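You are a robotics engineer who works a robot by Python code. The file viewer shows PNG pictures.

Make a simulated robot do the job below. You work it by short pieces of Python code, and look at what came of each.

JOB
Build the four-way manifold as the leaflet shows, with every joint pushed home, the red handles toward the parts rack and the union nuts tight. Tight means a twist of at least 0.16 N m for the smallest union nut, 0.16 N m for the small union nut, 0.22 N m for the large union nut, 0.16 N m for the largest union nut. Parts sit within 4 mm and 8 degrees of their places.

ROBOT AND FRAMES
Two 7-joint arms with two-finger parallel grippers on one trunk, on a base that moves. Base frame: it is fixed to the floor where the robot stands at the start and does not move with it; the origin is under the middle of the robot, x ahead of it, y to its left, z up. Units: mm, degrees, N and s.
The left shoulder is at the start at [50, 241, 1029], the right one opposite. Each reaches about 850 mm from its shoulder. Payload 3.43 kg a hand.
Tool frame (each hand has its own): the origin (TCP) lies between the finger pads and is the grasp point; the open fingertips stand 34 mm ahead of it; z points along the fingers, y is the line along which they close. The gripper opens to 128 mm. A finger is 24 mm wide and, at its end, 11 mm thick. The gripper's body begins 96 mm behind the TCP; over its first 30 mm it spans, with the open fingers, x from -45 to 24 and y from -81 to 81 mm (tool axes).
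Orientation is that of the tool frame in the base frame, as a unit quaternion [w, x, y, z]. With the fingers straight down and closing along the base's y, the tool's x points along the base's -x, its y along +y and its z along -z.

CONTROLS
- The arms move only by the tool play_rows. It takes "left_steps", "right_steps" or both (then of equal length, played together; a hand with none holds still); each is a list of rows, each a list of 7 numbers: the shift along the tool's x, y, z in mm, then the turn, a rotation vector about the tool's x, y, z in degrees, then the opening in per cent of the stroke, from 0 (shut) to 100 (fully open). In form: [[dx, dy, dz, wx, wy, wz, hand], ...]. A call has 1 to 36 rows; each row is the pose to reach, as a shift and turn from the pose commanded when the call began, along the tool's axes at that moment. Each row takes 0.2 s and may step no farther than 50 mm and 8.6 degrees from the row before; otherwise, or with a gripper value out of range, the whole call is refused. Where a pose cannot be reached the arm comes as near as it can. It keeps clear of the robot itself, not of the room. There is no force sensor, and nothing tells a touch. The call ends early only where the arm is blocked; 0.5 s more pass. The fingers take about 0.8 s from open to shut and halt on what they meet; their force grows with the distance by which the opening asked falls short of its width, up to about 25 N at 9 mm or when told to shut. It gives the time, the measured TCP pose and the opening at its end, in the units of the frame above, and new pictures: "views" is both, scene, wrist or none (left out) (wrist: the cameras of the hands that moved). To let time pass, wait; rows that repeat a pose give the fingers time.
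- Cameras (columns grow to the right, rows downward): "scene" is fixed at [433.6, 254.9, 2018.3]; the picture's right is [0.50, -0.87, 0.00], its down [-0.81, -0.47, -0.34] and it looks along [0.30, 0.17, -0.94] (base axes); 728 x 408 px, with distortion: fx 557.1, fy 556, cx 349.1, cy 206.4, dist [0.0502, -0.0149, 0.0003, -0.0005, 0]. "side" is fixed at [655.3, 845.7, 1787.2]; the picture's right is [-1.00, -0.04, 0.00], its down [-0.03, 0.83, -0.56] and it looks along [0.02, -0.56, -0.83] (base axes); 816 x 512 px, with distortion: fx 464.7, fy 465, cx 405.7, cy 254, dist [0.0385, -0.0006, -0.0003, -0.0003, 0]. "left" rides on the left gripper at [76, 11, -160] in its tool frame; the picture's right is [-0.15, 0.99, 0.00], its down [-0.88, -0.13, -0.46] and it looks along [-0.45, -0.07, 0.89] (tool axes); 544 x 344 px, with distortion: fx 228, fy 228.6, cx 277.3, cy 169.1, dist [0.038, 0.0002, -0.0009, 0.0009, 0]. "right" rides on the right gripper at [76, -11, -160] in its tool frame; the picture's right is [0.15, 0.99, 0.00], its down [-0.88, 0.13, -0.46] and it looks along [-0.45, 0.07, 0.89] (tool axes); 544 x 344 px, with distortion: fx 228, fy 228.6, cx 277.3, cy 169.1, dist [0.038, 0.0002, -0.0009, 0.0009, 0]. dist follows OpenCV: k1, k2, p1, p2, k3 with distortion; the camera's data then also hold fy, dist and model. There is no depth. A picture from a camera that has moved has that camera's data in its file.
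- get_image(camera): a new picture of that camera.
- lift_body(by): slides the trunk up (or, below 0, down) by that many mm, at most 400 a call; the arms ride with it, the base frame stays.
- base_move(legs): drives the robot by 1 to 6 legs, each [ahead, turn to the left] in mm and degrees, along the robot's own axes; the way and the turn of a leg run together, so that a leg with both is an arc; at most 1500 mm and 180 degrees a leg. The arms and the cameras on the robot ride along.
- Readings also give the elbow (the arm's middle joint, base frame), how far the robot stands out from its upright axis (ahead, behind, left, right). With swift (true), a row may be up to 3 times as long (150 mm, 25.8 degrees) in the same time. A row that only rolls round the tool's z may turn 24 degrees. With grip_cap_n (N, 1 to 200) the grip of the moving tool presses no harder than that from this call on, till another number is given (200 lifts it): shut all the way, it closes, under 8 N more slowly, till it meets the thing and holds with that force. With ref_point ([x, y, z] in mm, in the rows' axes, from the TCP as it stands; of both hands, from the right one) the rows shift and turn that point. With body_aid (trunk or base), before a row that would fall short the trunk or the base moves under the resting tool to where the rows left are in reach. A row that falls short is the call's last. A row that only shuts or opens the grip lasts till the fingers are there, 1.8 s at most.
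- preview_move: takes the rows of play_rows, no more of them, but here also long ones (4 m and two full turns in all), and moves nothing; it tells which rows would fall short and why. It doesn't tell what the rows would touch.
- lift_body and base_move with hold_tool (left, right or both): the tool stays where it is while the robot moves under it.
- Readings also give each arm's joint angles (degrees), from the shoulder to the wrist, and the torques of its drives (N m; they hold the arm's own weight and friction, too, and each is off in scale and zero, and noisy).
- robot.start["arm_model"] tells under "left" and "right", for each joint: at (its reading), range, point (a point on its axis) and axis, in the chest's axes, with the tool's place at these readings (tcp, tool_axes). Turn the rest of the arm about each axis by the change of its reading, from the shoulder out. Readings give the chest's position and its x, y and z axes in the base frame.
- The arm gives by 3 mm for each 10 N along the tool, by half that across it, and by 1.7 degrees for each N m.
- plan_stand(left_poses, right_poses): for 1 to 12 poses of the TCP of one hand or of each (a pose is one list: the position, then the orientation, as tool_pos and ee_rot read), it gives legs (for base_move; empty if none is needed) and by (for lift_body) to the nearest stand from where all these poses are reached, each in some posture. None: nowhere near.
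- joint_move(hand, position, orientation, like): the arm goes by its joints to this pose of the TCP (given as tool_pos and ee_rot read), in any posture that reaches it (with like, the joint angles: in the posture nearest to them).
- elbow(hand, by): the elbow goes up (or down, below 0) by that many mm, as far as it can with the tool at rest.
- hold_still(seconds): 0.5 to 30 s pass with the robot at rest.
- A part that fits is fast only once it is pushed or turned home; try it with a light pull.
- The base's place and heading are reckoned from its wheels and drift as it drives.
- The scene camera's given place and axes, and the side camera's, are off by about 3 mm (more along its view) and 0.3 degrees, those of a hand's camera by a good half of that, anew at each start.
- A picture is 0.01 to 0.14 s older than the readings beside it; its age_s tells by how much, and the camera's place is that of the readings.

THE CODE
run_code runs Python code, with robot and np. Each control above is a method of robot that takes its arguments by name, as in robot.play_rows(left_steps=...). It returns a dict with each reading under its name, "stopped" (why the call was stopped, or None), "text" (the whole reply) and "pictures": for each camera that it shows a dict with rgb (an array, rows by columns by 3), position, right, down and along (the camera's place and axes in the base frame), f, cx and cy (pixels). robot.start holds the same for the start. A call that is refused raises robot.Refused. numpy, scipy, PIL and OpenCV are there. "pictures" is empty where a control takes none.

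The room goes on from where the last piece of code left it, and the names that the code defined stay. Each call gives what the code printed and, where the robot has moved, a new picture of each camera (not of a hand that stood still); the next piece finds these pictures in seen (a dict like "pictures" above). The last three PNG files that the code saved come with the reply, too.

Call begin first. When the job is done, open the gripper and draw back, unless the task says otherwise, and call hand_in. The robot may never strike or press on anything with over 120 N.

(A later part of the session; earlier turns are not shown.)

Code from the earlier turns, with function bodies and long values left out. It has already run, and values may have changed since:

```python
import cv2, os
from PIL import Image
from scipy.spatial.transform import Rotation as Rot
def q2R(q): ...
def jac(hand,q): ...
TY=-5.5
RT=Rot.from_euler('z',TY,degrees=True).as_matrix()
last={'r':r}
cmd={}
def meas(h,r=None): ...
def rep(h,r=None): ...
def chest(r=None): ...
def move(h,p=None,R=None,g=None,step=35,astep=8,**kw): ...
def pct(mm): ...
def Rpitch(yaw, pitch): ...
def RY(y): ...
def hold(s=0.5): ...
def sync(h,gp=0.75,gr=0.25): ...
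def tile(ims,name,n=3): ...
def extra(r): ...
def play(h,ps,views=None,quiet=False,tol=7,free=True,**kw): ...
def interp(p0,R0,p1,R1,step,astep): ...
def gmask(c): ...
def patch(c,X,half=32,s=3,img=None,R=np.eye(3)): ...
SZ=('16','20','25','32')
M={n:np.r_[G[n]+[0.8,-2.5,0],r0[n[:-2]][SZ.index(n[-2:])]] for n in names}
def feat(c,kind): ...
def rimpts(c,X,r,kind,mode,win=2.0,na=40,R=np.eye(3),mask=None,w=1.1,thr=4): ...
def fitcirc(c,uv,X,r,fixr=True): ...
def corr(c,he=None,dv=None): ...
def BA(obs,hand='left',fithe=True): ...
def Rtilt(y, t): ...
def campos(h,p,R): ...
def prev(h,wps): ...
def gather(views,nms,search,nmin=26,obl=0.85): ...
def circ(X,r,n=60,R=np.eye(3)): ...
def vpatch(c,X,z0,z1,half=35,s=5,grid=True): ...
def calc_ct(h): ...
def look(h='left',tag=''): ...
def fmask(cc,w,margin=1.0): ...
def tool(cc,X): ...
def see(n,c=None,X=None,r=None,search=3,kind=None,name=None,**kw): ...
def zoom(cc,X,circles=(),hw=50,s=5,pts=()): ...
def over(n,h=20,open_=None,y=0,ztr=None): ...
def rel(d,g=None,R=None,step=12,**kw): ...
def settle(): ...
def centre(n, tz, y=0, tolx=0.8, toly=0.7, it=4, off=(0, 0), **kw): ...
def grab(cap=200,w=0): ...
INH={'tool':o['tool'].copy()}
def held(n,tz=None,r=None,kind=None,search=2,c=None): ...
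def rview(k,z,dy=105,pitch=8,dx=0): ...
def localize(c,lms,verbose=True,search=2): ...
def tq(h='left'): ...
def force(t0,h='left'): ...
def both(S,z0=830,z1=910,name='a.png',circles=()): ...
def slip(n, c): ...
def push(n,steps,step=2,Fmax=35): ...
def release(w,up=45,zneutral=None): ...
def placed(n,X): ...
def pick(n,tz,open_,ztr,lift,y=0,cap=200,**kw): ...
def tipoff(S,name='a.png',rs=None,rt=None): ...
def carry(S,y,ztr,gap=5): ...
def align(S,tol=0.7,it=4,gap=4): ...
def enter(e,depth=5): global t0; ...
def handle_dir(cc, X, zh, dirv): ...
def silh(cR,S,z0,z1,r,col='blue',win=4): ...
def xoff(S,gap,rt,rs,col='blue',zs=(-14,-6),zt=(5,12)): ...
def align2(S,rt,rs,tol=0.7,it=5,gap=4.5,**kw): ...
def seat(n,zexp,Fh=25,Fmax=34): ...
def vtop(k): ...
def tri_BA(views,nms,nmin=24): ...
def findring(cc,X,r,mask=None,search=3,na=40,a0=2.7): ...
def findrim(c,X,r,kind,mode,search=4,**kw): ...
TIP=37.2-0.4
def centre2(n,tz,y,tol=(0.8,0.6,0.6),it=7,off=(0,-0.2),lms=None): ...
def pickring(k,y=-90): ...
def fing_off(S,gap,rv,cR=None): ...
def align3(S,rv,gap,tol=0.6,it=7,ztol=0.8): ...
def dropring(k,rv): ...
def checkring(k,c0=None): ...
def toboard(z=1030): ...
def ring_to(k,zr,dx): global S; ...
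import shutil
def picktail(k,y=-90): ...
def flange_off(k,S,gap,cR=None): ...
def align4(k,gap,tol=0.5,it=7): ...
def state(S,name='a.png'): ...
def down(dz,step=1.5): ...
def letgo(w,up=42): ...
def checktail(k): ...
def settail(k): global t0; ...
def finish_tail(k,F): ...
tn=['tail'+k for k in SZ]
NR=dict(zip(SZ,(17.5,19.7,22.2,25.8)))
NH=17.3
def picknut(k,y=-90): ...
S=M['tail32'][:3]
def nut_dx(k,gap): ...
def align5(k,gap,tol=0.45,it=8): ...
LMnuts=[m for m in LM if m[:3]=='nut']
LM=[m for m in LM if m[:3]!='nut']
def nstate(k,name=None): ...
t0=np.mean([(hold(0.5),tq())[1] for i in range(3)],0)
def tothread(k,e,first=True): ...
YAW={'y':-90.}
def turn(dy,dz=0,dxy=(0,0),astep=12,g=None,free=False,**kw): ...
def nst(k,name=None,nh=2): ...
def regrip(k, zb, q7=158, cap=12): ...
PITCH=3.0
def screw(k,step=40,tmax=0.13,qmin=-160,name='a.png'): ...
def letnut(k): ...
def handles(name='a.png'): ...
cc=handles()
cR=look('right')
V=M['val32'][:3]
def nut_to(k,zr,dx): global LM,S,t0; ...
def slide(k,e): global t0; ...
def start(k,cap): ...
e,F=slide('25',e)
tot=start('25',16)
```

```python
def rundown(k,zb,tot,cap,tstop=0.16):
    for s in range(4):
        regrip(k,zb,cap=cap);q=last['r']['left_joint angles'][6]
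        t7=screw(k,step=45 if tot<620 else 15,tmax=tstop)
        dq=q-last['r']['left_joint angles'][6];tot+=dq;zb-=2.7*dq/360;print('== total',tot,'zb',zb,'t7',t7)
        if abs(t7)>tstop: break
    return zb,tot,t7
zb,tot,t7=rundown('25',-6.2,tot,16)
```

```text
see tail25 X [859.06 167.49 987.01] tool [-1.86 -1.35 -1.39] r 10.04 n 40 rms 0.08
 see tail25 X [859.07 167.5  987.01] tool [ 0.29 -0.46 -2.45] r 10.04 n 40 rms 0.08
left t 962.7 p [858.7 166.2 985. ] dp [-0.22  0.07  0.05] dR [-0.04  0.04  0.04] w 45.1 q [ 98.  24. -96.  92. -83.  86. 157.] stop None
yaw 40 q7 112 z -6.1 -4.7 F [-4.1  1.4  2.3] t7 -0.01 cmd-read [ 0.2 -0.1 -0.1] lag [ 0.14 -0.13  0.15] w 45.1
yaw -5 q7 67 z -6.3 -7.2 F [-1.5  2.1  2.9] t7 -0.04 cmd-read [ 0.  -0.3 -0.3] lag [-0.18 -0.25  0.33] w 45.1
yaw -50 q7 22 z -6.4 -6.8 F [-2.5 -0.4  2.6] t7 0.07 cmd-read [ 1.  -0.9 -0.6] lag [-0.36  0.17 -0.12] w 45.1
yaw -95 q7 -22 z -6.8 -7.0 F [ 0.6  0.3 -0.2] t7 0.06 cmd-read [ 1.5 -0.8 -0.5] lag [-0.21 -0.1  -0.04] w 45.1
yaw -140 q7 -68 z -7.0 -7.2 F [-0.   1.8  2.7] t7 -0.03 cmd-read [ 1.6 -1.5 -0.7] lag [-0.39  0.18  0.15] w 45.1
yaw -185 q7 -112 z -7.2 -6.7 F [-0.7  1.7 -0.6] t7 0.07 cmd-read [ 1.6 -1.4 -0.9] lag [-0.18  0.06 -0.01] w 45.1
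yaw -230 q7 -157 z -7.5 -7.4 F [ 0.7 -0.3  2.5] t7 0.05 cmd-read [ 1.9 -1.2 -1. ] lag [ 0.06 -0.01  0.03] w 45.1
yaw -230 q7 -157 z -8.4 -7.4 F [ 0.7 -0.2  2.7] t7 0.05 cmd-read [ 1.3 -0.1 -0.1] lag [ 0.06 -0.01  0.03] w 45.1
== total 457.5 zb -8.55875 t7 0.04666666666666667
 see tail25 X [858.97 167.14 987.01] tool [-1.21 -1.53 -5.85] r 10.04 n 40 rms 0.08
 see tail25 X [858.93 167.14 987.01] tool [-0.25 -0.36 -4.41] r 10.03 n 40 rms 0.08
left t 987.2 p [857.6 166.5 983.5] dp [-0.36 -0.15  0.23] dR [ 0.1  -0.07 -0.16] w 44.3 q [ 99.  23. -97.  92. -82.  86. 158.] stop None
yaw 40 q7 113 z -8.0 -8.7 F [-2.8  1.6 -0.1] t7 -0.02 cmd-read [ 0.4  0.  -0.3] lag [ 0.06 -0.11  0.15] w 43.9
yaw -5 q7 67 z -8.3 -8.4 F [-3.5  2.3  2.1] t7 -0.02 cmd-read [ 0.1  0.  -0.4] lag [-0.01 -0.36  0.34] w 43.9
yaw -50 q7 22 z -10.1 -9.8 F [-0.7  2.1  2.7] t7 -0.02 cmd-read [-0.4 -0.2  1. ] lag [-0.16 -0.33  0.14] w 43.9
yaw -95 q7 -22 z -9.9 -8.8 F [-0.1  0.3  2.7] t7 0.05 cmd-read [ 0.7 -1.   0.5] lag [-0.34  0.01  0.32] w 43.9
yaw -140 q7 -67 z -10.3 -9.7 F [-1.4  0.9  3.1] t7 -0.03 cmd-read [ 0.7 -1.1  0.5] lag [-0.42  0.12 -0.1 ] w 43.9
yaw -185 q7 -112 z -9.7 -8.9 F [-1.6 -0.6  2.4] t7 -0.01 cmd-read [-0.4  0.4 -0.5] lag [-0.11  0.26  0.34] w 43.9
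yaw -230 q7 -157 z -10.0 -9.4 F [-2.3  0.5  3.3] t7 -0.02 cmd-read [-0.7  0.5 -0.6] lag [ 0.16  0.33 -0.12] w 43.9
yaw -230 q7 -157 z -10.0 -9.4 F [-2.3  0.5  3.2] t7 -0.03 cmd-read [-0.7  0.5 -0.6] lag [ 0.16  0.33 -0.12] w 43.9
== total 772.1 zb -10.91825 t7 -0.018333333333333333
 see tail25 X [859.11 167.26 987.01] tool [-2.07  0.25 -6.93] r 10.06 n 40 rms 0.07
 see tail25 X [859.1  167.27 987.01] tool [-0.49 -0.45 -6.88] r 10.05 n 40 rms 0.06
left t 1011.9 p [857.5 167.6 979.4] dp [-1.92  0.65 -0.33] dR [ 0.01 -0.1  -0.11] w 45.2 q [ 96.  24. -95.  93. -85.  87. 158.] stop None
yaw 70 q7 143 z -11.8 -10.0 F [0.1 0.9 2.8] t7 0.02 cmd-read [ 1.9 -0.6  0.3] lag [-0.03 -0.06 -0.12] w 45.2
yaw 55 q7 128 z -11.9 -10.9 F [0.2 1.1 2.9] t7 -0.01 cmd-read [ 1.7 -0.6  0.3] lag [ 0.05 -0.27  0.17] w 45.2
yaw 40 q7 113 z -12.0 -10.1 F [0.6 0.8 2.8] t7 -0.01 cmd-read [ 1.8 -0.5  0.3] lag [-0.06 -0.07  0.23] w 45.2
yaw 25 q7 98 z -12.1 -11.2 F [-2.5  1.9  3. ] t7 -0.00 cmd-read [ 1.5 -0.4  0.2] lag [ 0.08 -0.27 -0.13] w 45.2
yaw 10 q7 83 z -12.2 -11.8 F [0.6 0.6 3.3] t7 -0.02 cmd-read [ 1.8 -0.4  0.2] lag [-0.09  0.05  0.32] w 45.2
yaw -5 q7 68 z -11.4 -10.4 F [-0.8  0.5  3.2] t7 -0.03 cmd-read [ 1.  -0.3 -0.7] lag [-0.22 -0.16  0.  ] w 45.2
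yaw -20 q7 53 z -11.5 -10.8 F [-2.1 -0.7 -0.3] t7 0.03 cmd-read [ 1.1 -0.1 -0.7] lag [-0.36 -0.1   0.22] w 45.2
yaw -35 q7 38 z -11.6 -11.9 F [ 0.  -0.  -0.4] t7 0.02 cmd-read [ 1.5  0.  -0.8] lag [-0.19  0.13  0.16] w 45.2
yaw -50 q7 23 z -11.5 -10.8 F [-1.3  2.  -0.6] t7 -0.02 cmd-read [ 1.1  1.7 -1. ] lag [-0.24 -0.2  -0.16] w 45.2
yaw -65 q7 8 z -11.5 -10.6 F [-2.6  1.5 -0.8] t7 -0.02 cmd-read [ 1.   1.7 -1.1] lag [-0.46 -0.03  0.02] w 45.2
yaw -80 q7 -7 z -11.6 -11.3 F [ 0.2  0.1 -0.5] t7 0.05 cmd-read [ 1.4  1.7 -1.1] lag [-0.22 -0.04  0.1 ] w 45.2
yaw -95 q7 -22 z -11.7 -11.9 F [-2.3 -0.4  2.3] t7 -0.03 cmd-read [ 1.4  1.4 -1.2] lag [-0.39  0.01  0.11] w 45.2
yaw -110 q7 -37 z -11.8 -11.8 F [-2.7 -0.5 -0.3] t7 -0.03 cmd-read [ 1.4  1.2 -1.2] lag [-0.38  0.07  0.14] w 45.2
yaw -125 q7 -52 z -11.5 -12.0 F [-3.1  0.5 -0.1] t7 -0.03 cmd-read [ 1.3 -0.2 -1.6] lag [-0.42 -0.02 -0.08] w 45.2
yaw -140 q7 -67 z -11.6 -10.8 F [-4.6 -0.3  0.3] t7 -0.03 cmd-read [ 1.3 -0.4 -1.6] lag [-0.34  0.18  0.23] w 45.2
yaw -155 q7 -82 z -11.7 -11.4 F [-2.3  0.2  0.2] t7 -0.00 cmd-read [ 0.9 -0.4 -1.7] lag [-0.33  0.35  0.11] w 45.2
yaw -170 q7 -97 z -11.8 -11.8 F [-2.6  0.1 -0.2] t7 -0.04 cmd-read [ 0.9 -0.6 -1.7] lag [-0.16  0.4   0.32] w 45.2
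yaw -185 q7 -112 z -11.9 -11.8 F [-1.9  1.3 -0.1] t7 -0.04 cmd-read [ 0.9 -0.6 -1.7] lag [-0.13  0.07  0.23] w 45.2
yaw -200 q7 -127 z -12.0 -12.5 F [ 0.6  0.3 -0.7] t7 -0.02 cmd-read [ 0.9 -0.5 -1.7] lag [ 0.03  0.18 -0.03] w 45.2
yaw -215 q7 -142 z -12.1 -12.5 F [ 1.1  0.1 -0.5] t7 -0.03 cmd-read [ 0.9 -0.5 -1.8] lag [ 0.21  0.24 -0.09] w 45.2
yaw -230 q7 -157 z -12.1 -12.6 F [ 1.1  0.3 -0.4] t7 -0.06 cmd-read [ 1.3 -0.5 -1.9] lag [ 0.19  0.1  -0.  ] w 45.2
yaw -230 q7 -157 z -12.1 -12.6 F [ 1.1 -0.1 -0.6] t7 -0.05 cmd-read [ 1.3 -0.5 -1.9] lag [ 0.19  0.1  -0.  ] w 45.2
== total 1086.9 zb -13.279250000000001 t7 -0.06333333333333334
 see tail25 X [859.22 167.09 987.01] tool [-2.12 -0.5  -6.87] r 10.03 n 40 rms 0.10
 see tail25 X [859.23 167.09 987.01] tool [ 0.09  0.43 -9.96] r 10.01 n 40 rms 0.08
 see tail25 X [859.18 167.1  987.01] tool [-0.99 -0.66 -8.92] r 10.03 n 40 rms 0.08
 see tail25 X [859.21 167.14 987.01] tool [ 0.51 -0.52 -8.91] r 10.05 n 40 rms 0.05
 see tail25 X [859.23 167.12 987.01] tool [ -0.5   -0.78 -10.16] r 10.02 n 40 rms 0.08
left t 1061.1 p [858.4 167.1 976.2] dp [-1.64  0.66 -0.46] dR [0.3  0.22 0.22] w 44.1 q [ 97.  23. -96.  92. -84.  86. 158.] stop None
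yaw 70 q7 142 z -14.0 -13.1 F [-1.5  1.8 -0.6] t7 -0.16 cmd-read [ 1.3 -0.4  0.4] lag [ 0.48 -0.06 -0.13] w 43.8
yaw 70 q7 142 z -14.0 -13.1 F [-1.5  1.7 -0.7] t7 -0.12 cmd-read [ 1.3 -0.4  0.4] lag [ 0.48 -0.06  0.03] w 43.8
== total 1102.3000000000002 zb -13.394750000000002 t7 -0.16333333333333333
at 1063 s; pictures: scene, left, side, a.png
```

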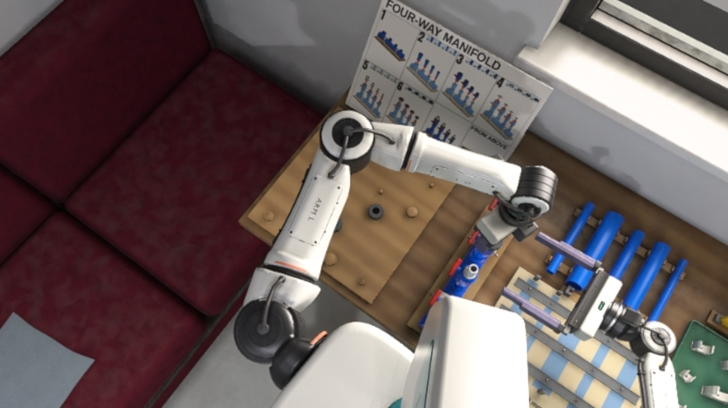

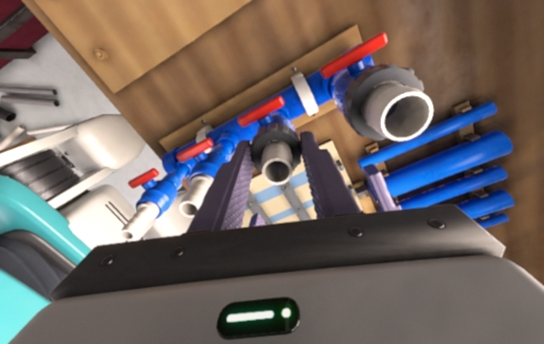

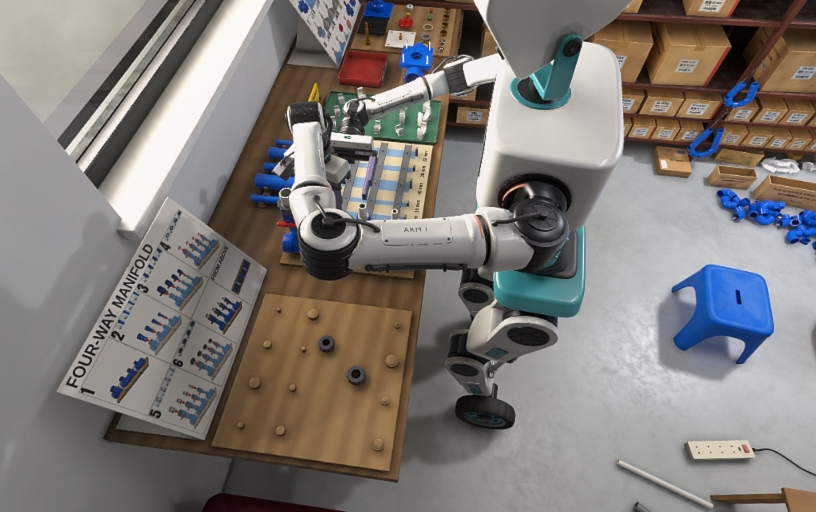

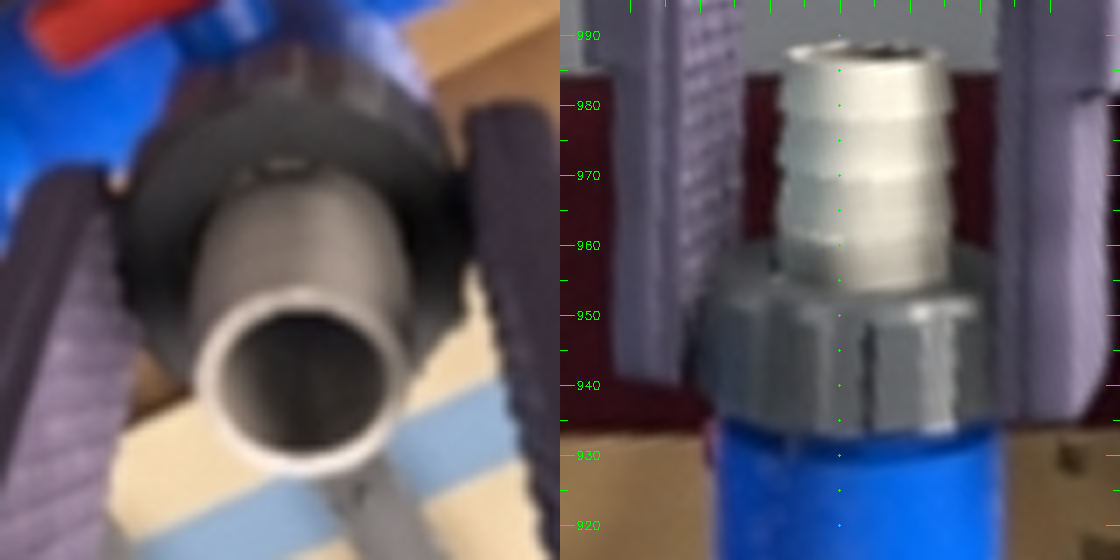

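```python
def tighten(k,target,step=4,n=14):
    hist=[]
    for i in range(n):
        if last['r']['left_joint angles'][6]<-166: print('joint end');break
        turn(-step,astep=2);F,t7=nst(k);hist.append(-t7)
        if -t7>=target: break
    nst(k,'a.png',1);return hist
h=tighten('25',0.42)
```

```text
yaw 66 q7 139 z -13.9 -12.6 F [-1.6  2.1 -0.6] t7 -0.14 cmd-read [ 1.4 -0.3  0.3] lag [ 0.38 -0.13 -0.28] w 43.9
yaw 62 q7 135 z -12.7 -13.0 F [-1.7  2.2 -0.7] t7 -0.19 cmd-read [ 1.7  0.5 -0.9] lag [ 0.52  0.07 -0.42] w 43.9
yaw 58 q7 131 z -12.6 -13.4 F [-1.5  2.1 -0.8] t7 -0.19 cmd-read [ 1.8  0.7 -1. ] lag [ 0.68  0.   -0.07] w 43.9
yaw 54 q7 127 z -12.6 -12.6 F [-3.2  1.8 -0.7] t7 -0.20 cmd-read [ 2.1  0.5 -1. ] lag [ 0.47 -0.11 -0.12] w 43.9
yaw 50 q7 123 z -12.6 -12.7 F [-3.8  2.7 -0.9] t7 -0.23 cmd-read [ 2.   0.7 -1. ] lag [ 0.68 -0.04 -0.27] w 43.9
yaw 46 q7 119 z -12.6 -13.2 F [-3.1  2.3  1.6] t7 -0.24 cmd-read [ 2.1  0.6 -1. ] lag [ 0.61 -0.2  -0.41] w 43.9
yaw 42 q7 115 z -13.0 -12.1 F [-3.2  2.1  1.6] t7 -0.25 cmd-read [ 2.4 -0.3 -0.6] lag [ 0.24 -0.22 -0.28] w 44.1
yaw 38 q7 111 z -13.2 -13.8 F [-4.6  2.1  1.9] t7 -0.26 cmd-read [ 2.2 -0.3 -0.4] lag [ 0.38 -0.3  -0.33] w 44.6
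yaw 34 q7 107 z -13.2 -13.0 F [-2.1  2.1  2.1] t7 -0.25 cmd-read [ 1.9 -0.7 -0.4] lag [ 0.37 -0.31 -0.52] w 44.3
yaw 30 q7 103 z -13.4 -13.6 F [-1.2  2.2  2. ] t7 -0.24 cmd-read [ 2.  -0.7 -0.2] lag [ 0.31 -0.1  -0.05] w 45.1
yaw 26 q7 99 z -13.5 -12.8 F [-3.4  3.5  0.6] t7 -0.30 cmd-read [ 2.4 -0.3 -0.1] lag [ 0.69 -0.27 -0.07] w 45.2
yaw 22 q7 95 z -13.6 -13.4 F [-1.7  2.1  0.1] t7 -0.27 cmd-read [1.  1.4 0. ] lag [ 0.45 -0.33 -0.36] w 45.5
yaw 18 q7 91 z -13.8 -13.9 F [-3.4  4.1  2.8] t7 -0.29 cmd-read [0.9 1.7 0.2] lag [ 0.42 -0.11 -0.19] w 45.1
yaw 14 q7 87 z -13.4 -13.4 F [-0.5  0.4 -1.3] t7 -0.24 cmd-read [ 0.5 -0.4 -0.2] lag [ 0.3  -0.13 -0.4 ] w 45.2
yaw 14 q7 87 z -13.4 -13.4 F [ 0.2 -0.3 -1.1] t7 -0.17 cmd-read [ 0.5 -0.4 -0.2] lag [ 0.18 -0.03 -0.4 ] w 45.2
at 1087 s; pictures: scene, left, side, a.png
```

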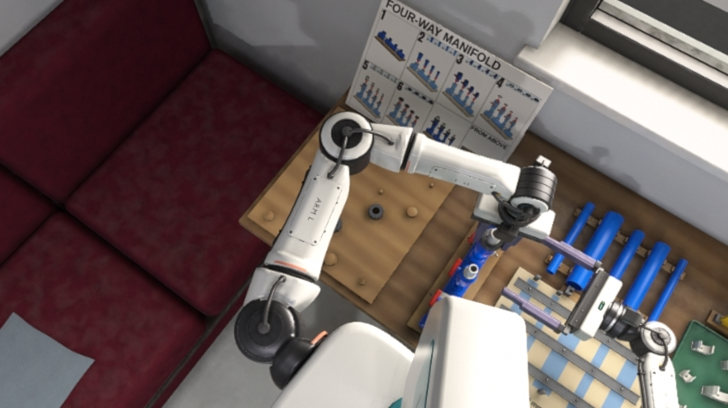

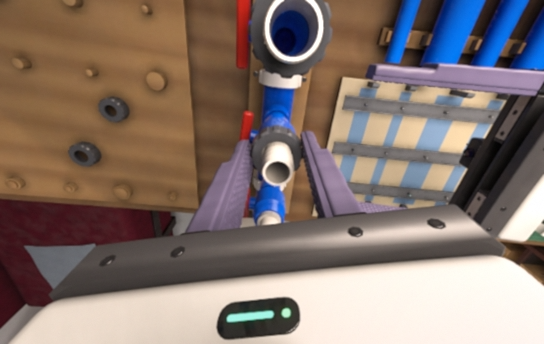

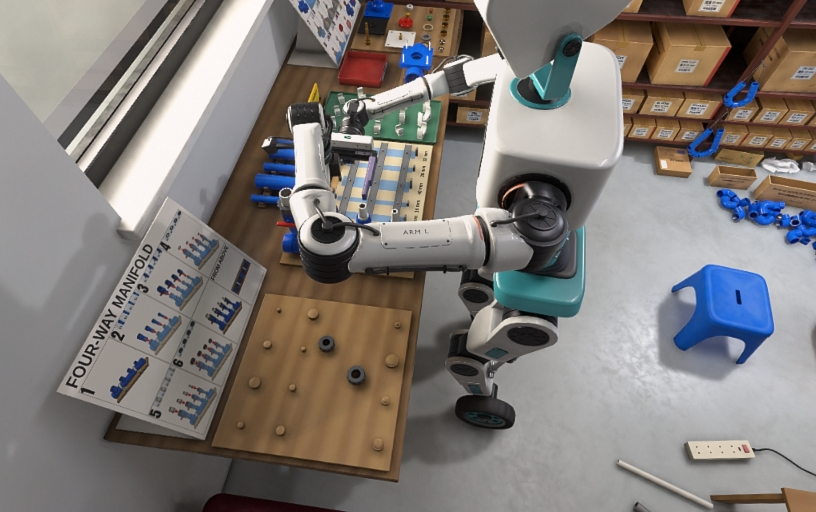

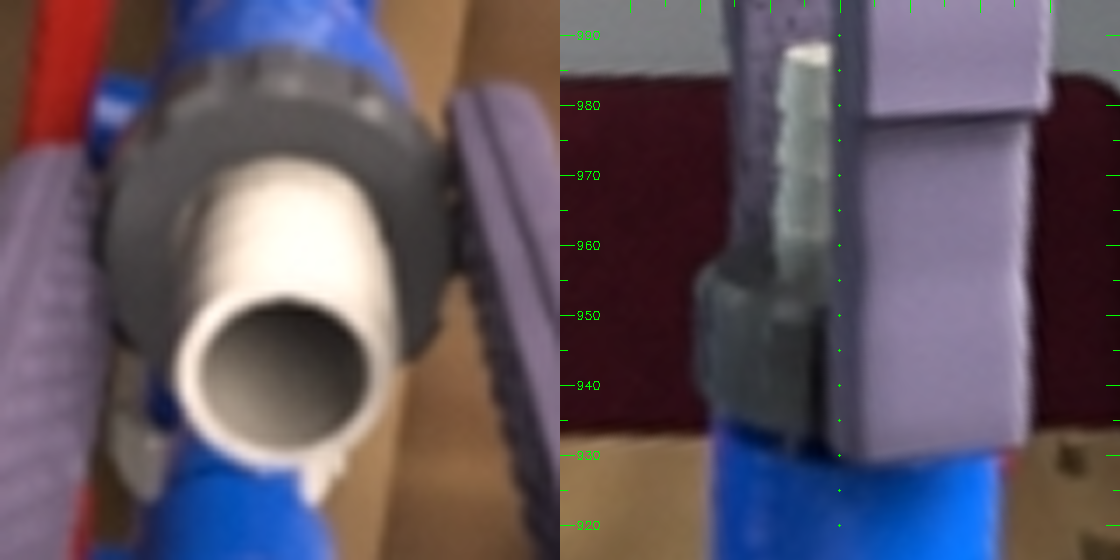

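```python
letnut('25');cc=handles();V=M['val25'][:3]
im0=cv2.resize(patch(cc,V-[0,0,34],50,6)[0],(560,560));Image.fromarray(im0).save('b.png')
def goto_nut(k,zb,y=-90,cap=200):
    V=M['val'+k][:3];n='tail'+k
    move('left',np.r_[M[n][:2],M[n][2]+52],RY(y),pct(2*NR[k]+15),quiet=True);YAW['y']=float(y);settle();hold(0.5)
    tz=TIP-14;ztcp=V[2]+zb+NH+tz;INH.clear()
    o=centre2(n,52,y,tol=(1.5,1.5,3),off=(0,-0.3),lms=tn)
    o=centre2(n,ztcp-M[n][2],y,tol=(0.5,0.6,0.9),off=(0,-0.3),lms=tn)
    global t0
    t0=np.mean([(hold(0.5),tq())[1] for i in range(3)],0)
    grab(cap)
    INH.update(tool=np.array([0,-0.3,o['cc']['tcp'][0][2]-(V[2]+zb+NH)]),len=NH,n='nut'+k,shape=[(0,NR[k]),(NH,NR[k])])
    nst(k,'a.png');print('t0',t0)
goto_nut('25',-13.0,y=-70)
```

```text
20 handle (np.float64(88.5), np.float64(44.2), array([-0. , 30.1]))
25 handle (np.float64(83.5), np.float64(47.2), array([ 3.7, 32.3]))
32 handle (np.float64(92.6), np.float64(51.7), array([-2.2, 36.8]))
 see tail25 X [859.51 166.08 987.01] tool [ 0.37  1.58 51.61] r 10.15 n 38 rms 0.12
 see tail25 X [859.68 166.05 987.01] tool [ 0.32  0.25 51.63] r 10.12 n 38 rms 0.12
 see tail25 X [859.69 166.04 987.01] tool [ 0.33  0.24 51.63] r 10.12 n 38 rms 0.12
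 see tail25 X [859.55 166.24 987.01] tool [-0.51 -0.61 -8.05] r 10.15 n 38 rms 0.08
 see tail25 X [859.53 166.31 987.01] tool [-0.62 -0.58 -9.88] r 10.14 n 38 rms 0.08
 see tail25 X [859.7  166.14 987.01] tool [  0.23  -0.01 -11.41] r 10.14 n 38 rms 0.10
 see tail25 X [859.69 166.16 987.01] tool [ 0.15 -0.03 -9.24] r 10.15 n 38 rms 0.10
left t 1105.3 p [858.9 165.7 977.1] dp [-0.4  -0.17  0.07] dR [-0.05  0.08  0.32] w 45.0 q [ 93.  24. -91.  92. -87.  90.   3.] stop None
yaw -70 q7 3 z -13.7 -13.3 F [-3.1 -0.7 -0.5] t7 -0.03 cmd-read [ 0.4  0.2 -0.1] lag [-0.25  0.01 -0.32] w 45.0
t0 [19.35 -0.08  4.8   0.42  0.06 -0.04  0.01]
at 1106 s; pictures: scene, left, side, b.png, a.png
```

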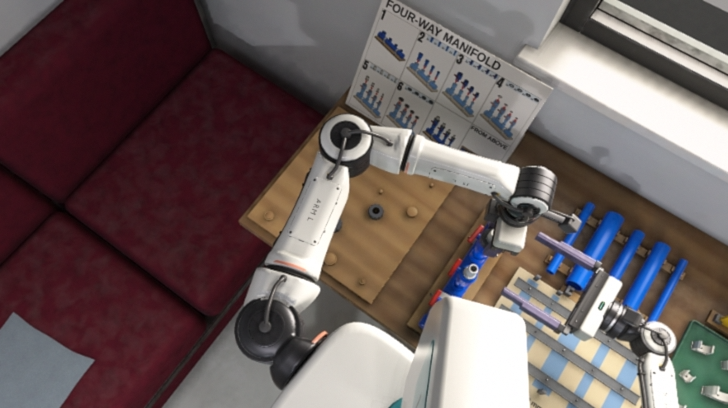

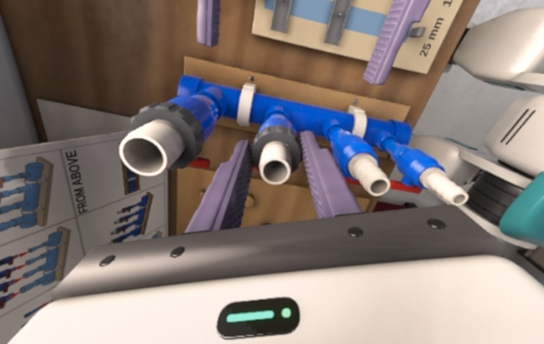

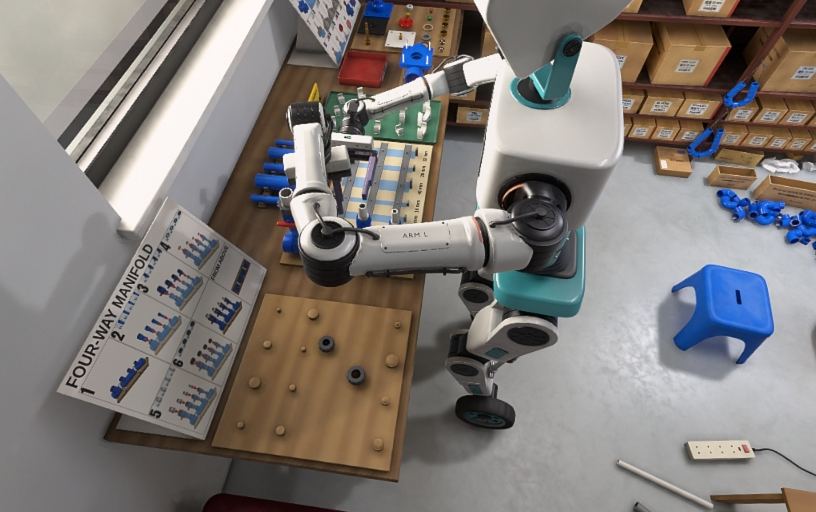

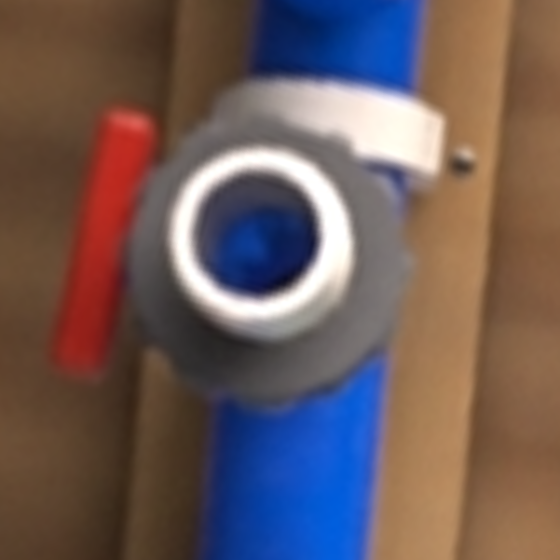

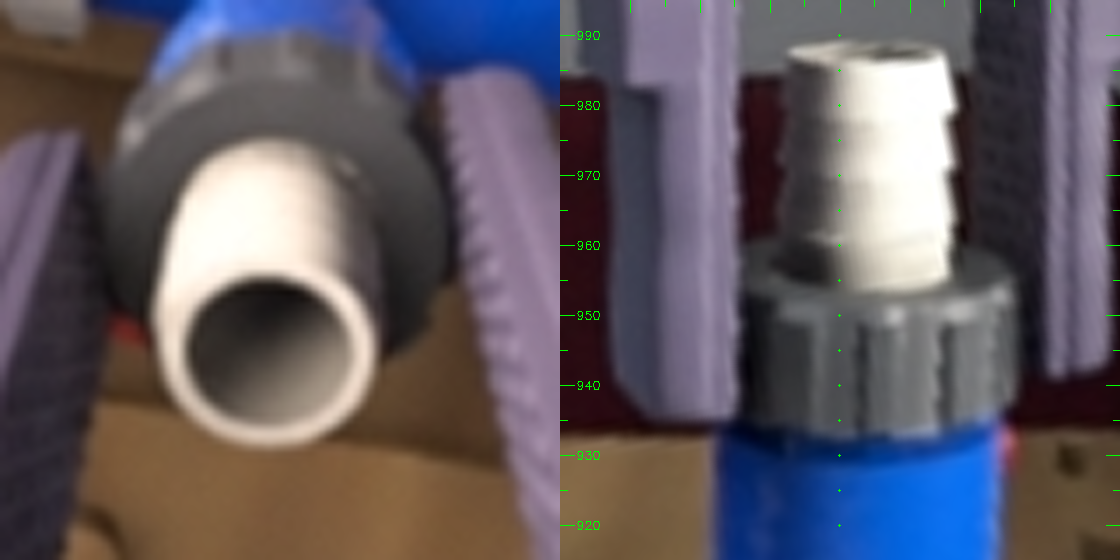

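```python
letnut('25')
ZB=dict(zip(SZ,(29.5,31.5,33.5,38)));BODY=dict(zip(SZ,(15.7,17.7,20.3,23.8)))
RH=Rpitch(90+TY,0);ROFF=np.zeros(3)
def rpose(k,dy): return M['val'+k][:3]+[0,0,-ZB[k]]+RT@np.array([0,-dy,0])+ROFF
def rsettle(): hold(0.5);sync('right',0.5,0.0)
def rcheck(k,name='a.png'):
    V=M['val'+k][:3];c=look();cc=localize(c,tn,False);cR=look('right')
    X=V+[0,0,-ZB[k]+12]+RT@np.array([0,-20,0]);im=patch(cc,X,50,6,R=RT)[0];cv2.line(im,(0,300),(600,300),(0,255,0),1)
    for u in range(-50,51,10): cv2.line(im,(590,300-6*u),(600,300-6*u),(0,255,0),1)
    tile([im[:600,:600],cv2.resize(cR['rgb'][70:220,203:353],(600,600),interpolation=cv2.INTER_CUBIC)],name,2);return cc,cR
move('right',rpose('25',105),RH,pct(2*BODY['25']+16));move('right',rpose('25',64),RH,step=12);rsettle()
cc,cR=rcheck('25')
```

```text
right t 1113.1 p [849.6  63.1 916.5] dp [ 0.77  0.3  -0.13] dR [ 0.11 -0.01  0.23] w 56.2 q [  40.   30.  -56.   66.  -34.   68. -104.] stop None
right t 1114.3 p [851.4 104.  917.9] dp [-1.36  0.38  1.27] dR [ 0.11 -0.01  0.23] w 56.2 q [  40.   27.  -57.   68.  -36.   63. -103.] stop None
at 1115 s; pictures: scene, right, left, side, a.png
```

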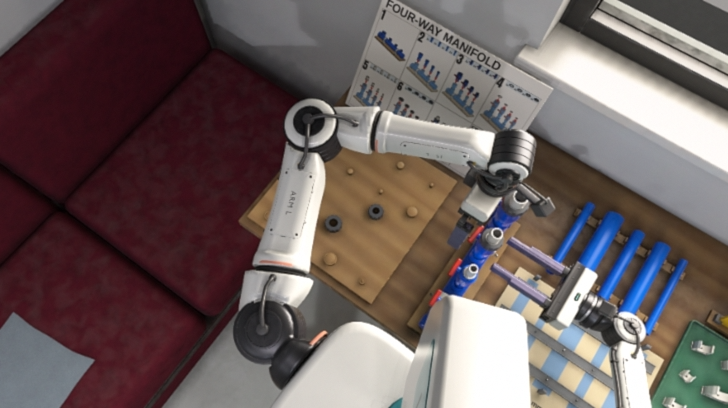

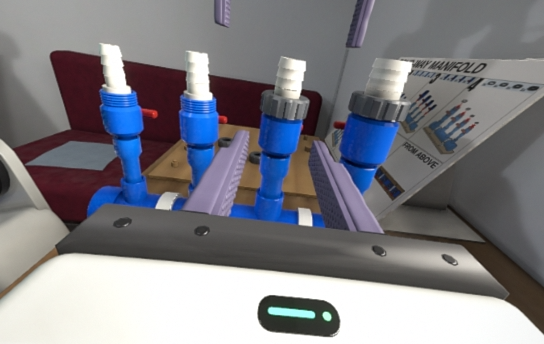

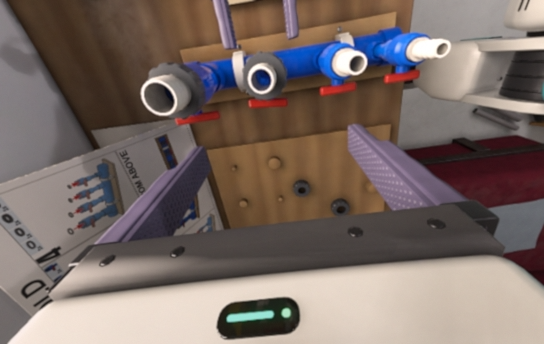

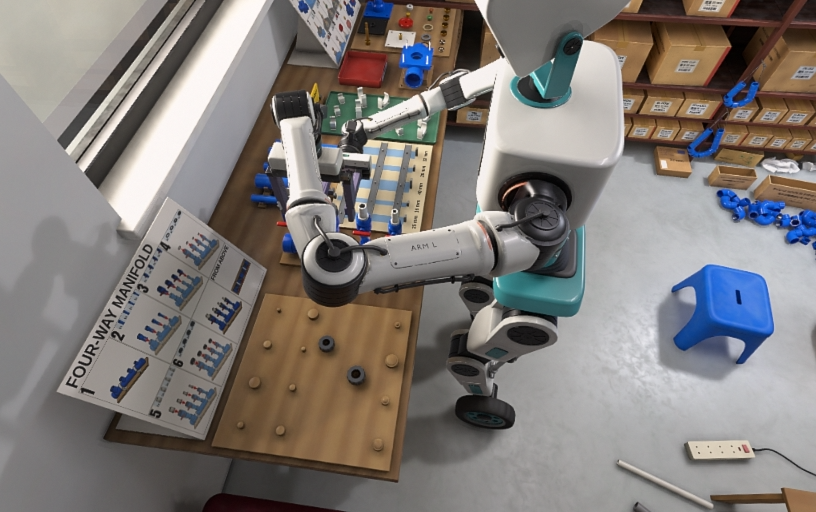

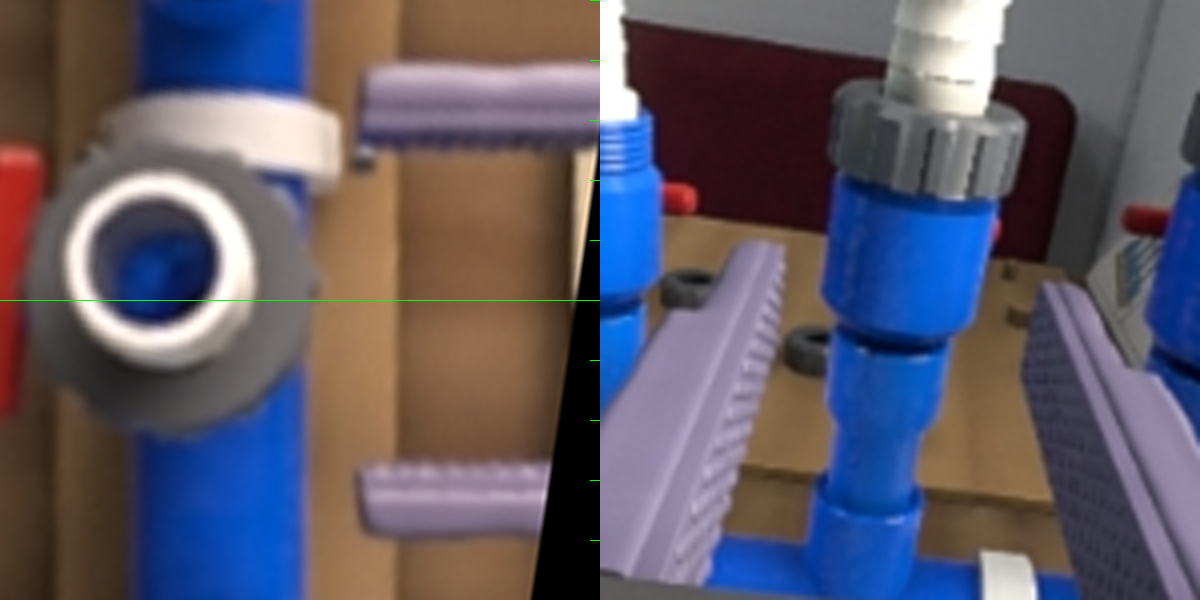

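```python
print(ROFF)
move('right',rpose('25',42),RH,step=8,quiet=True);rsettle() if False else None
hold(0.5);cc,cR=rcheck('25');rep('right')
```

```text
[0. 0. 0.]
right t 1116.4 p [855.1 124.4 916.4] dp [-0.09 -0.35 -0.13] dR [0.09 0.08 0.08] w 56.2 q [  40.   24.  -58.   67.  -37.   61. -103.] stop None
at 1116 s; pictures: scene, right, side, a.png
```

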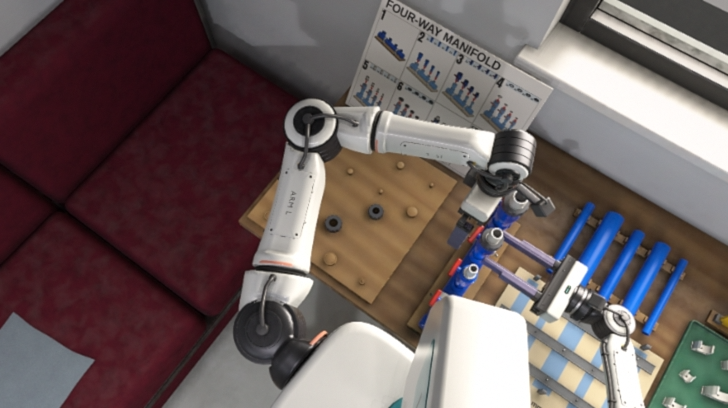

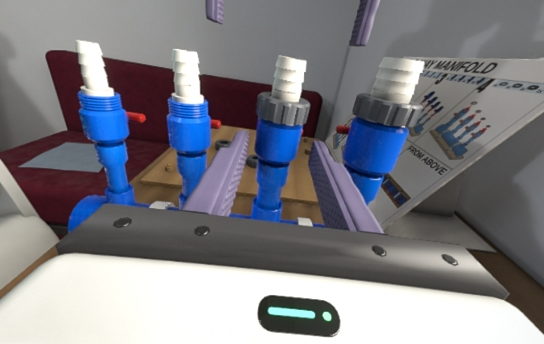

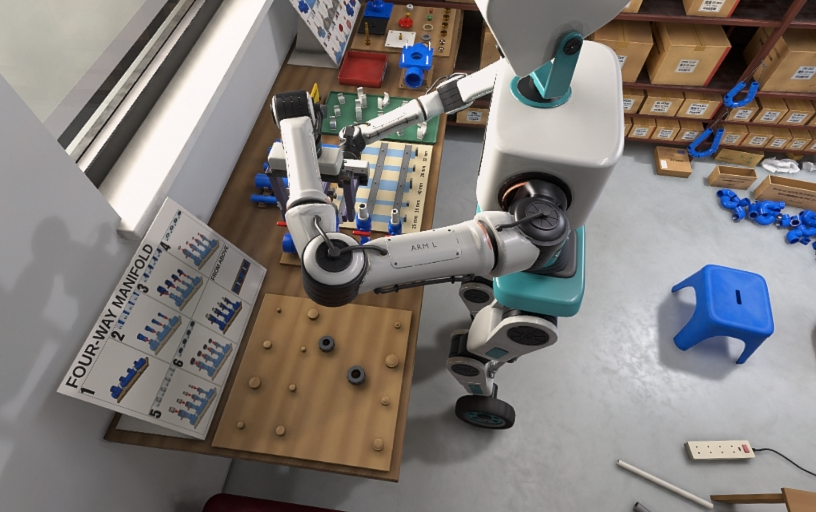

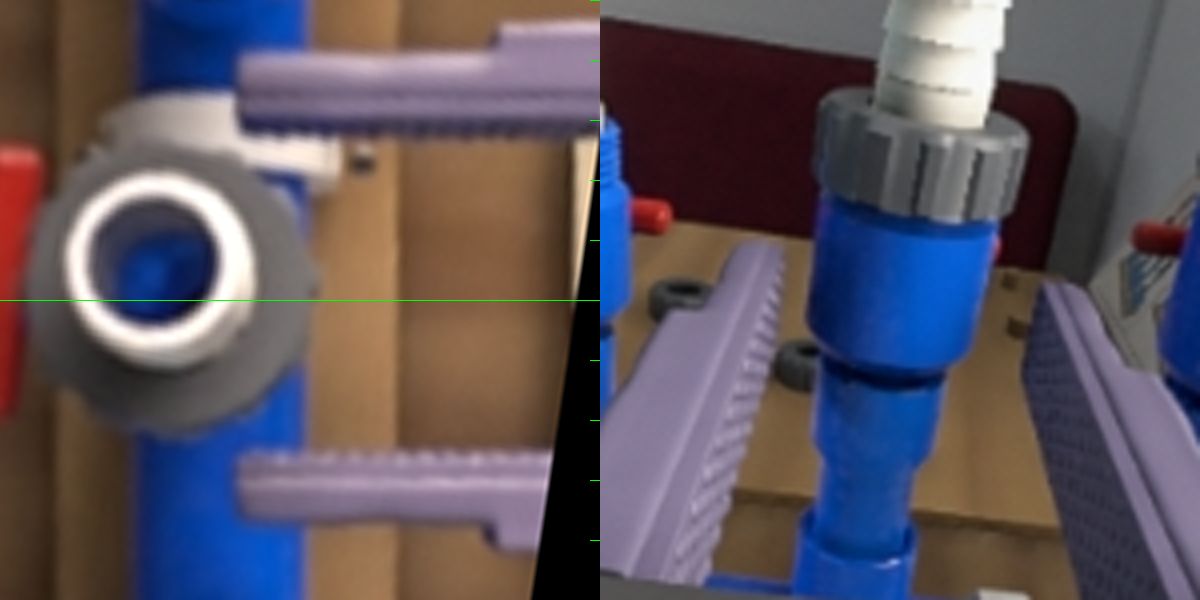

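```python
p=cmd['right'][0]+RT@np.array([-1.4,24,0.5]);move('right',p,RH,step=6,quiet=True);rsettle()
hold(0.5);cc,cR=rcheck('25');rep('right');print(RT.T@(meas('right')[0]-M['val25'][:3]))
```

```text
right t 1118.8 p [857.3 148.4 917. ] dp [ 0.2  -0.21 -0.17] dR [0.1 0.1 0.1] w 56.2 q [  40.   22.  -58.   68.  -38.   59. -102.] stop None
[  0.23 -18.99 -33.13]
at 1119 s; pictures: scene, right, side, a.png
```

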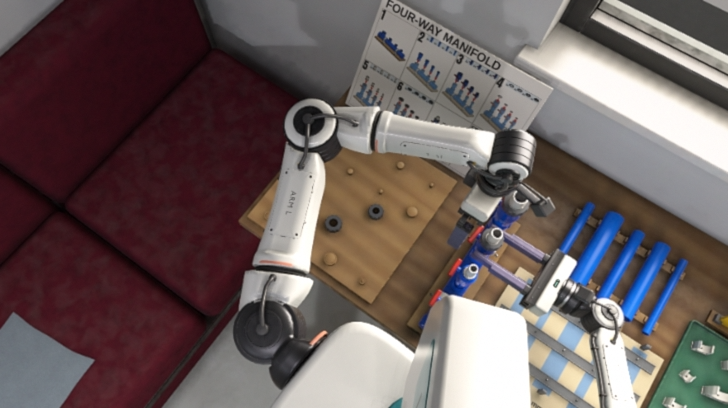

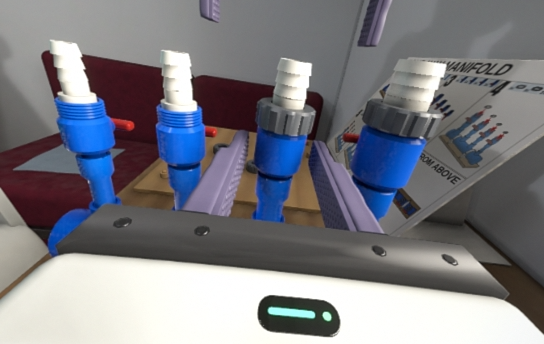

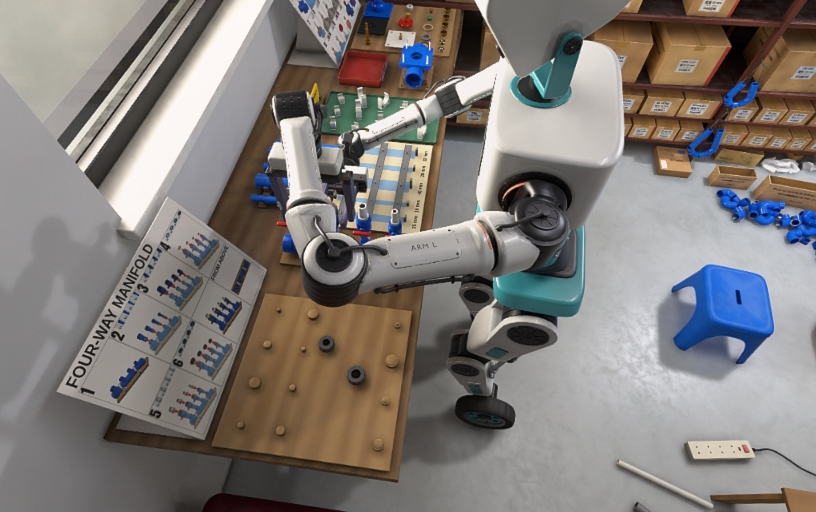

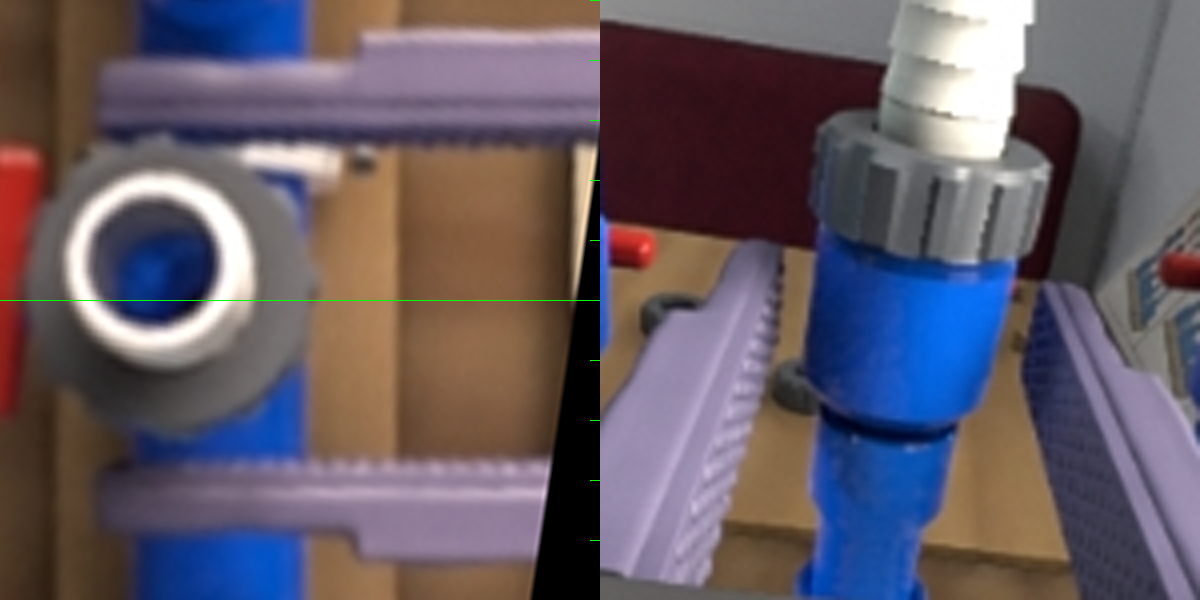

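```python
def rt0():
    global t0R
    t0R=np.mean([(hold(0.5),tq('right'))[1] for i in range(3)],0)
def wrench(t0,h):
    q=np.array(last['r'][h+'_joint angles']);J=jac(h,q)[2].copy();J[:3]/=1000.
    W=np.linalg.lstsq(J.T,-(tq(h)-t0),rcond=None)[0];C=chest()[1];return C@W[:3],C@W[3:]
def rst(n=2):
    Fs=[];Ws=[]
    for i in range(n):
        hold(0.5);Fs.append(RT.T@force(t0R,'right'));w=wrench(t0R,'right');Ws.append(np.r_[RT.T@w[0],RT.T@w[1]])
    pm,Rm=meas('right')
    print('right F(table)',np.mean(Fs,0).round(1),'W',np.mean(Ws,0).round(2),'cmd-read',(RT.T@(cmd['right'][0]-pm)).round(1),'yaw %.1f'%(np.degrees(np.arctan2(Rm[1,2],Rm[0,2]))-TY),'w',last['r']['right_grip_width'])
def rgrab(cap=200):
    return play('right',[(cmd['right'][0],cmd['right'][1],0)]*2,grip_cap_n=cap,free=False)
rt0();rgrab(8);rst();rgrab(200);rst();cc,cR=rcheck('25');handles();
```

```text
right t 1122.3 p [856.8 147.8 917.3] dp [-0.3  -0.81  0.13] dR [0.11 0.21 0.21] w 40.5 q [  40.   22.  -58.   68.  -38.   59. -102.] stop None
right F(table) [-3.2 -0.1 -0.1] W [-1.96 -0.24 -0.85  0.    0.    0.  ] cmd-read [ 0.2  0.7 -0.1] yaw 90.1 w 40.5
right t 1124.0 p [856.7 147.9 917.4] dp [-0.4  -0.71  0.23] dR [-0.12  0.22  0.21] w 40.1 q [  40.   22.  -58.   68.  -38.   59. -102.] stop None
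right F(table) [-3.1  0.6 -0.7] W [-1.38  0.17 -2.61  0.   -0.    0.  ] cmd-read [ 0.3  0.7 -0.2] yaw 90.2 w 40.1
20 handle (np.float64(89.4), np.float64(44.3), array([-0.2, 30.1]))
25 handle (np.float64(83.9), np.float64(47.7), array([ 3.5, 32.5]))
32 handle (np.float64(92.8), np.float64(52.3), array([-2.4, 36.8]))
at 1125 s; pictures: scene, right, side, a.png
```

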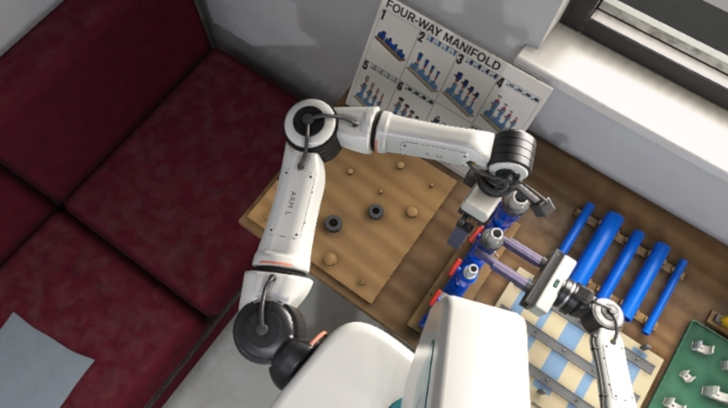

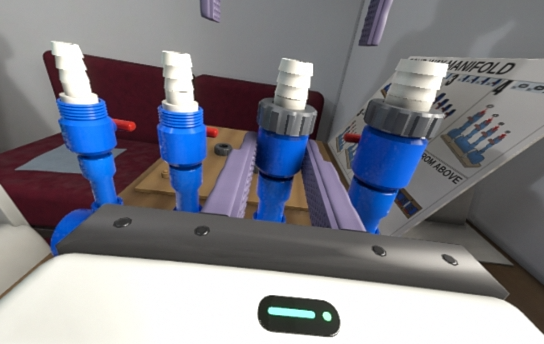

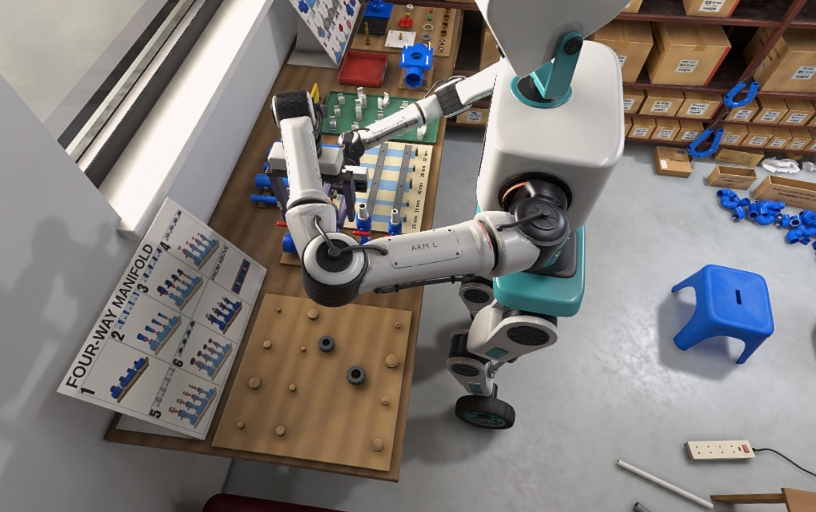

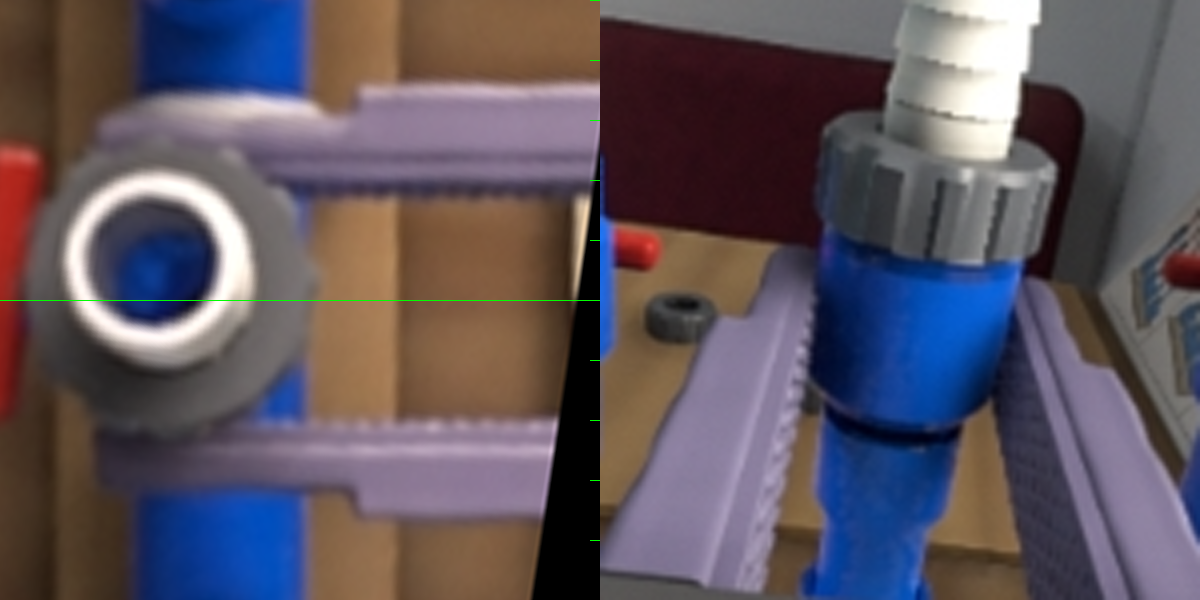

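```python
def rturn(a,ahead=20.5):
    p,R=cmd['right'];A=p+R[:,2]*ahead;n=int(np.ceil(abs(a)/1.0));ps=[]
    for i in range(1,n+1):
        Q=Rot.from_euler('z',a*i/n,degrees=True).as_matrix();ps.append((A+Q@(p-A),Q@R,0))
    play('right',ps,free=False,quiet=True)
rturn(4);rst();handles();
```

```text
right F(table) [-5.4 -0.8 -0. ] W [-9.16 -0.96  0.99  0.   -0.   -0.01] cmd-read [ 1.6  0.4 -0.1] yaw 93.6 w 39.8
20 handle (np.float64(89.3), np.float64(44.3), array([-0.2, 30. ]))
25 handle (np.float64(86.1), np.float64(47.7), array([ 2.2, 32.8]))
32 handle (np.float64(92.8), np.float64(52.2), array([-2.3, 36.7]))
at 1127 s; pictures: scene, right, side
```

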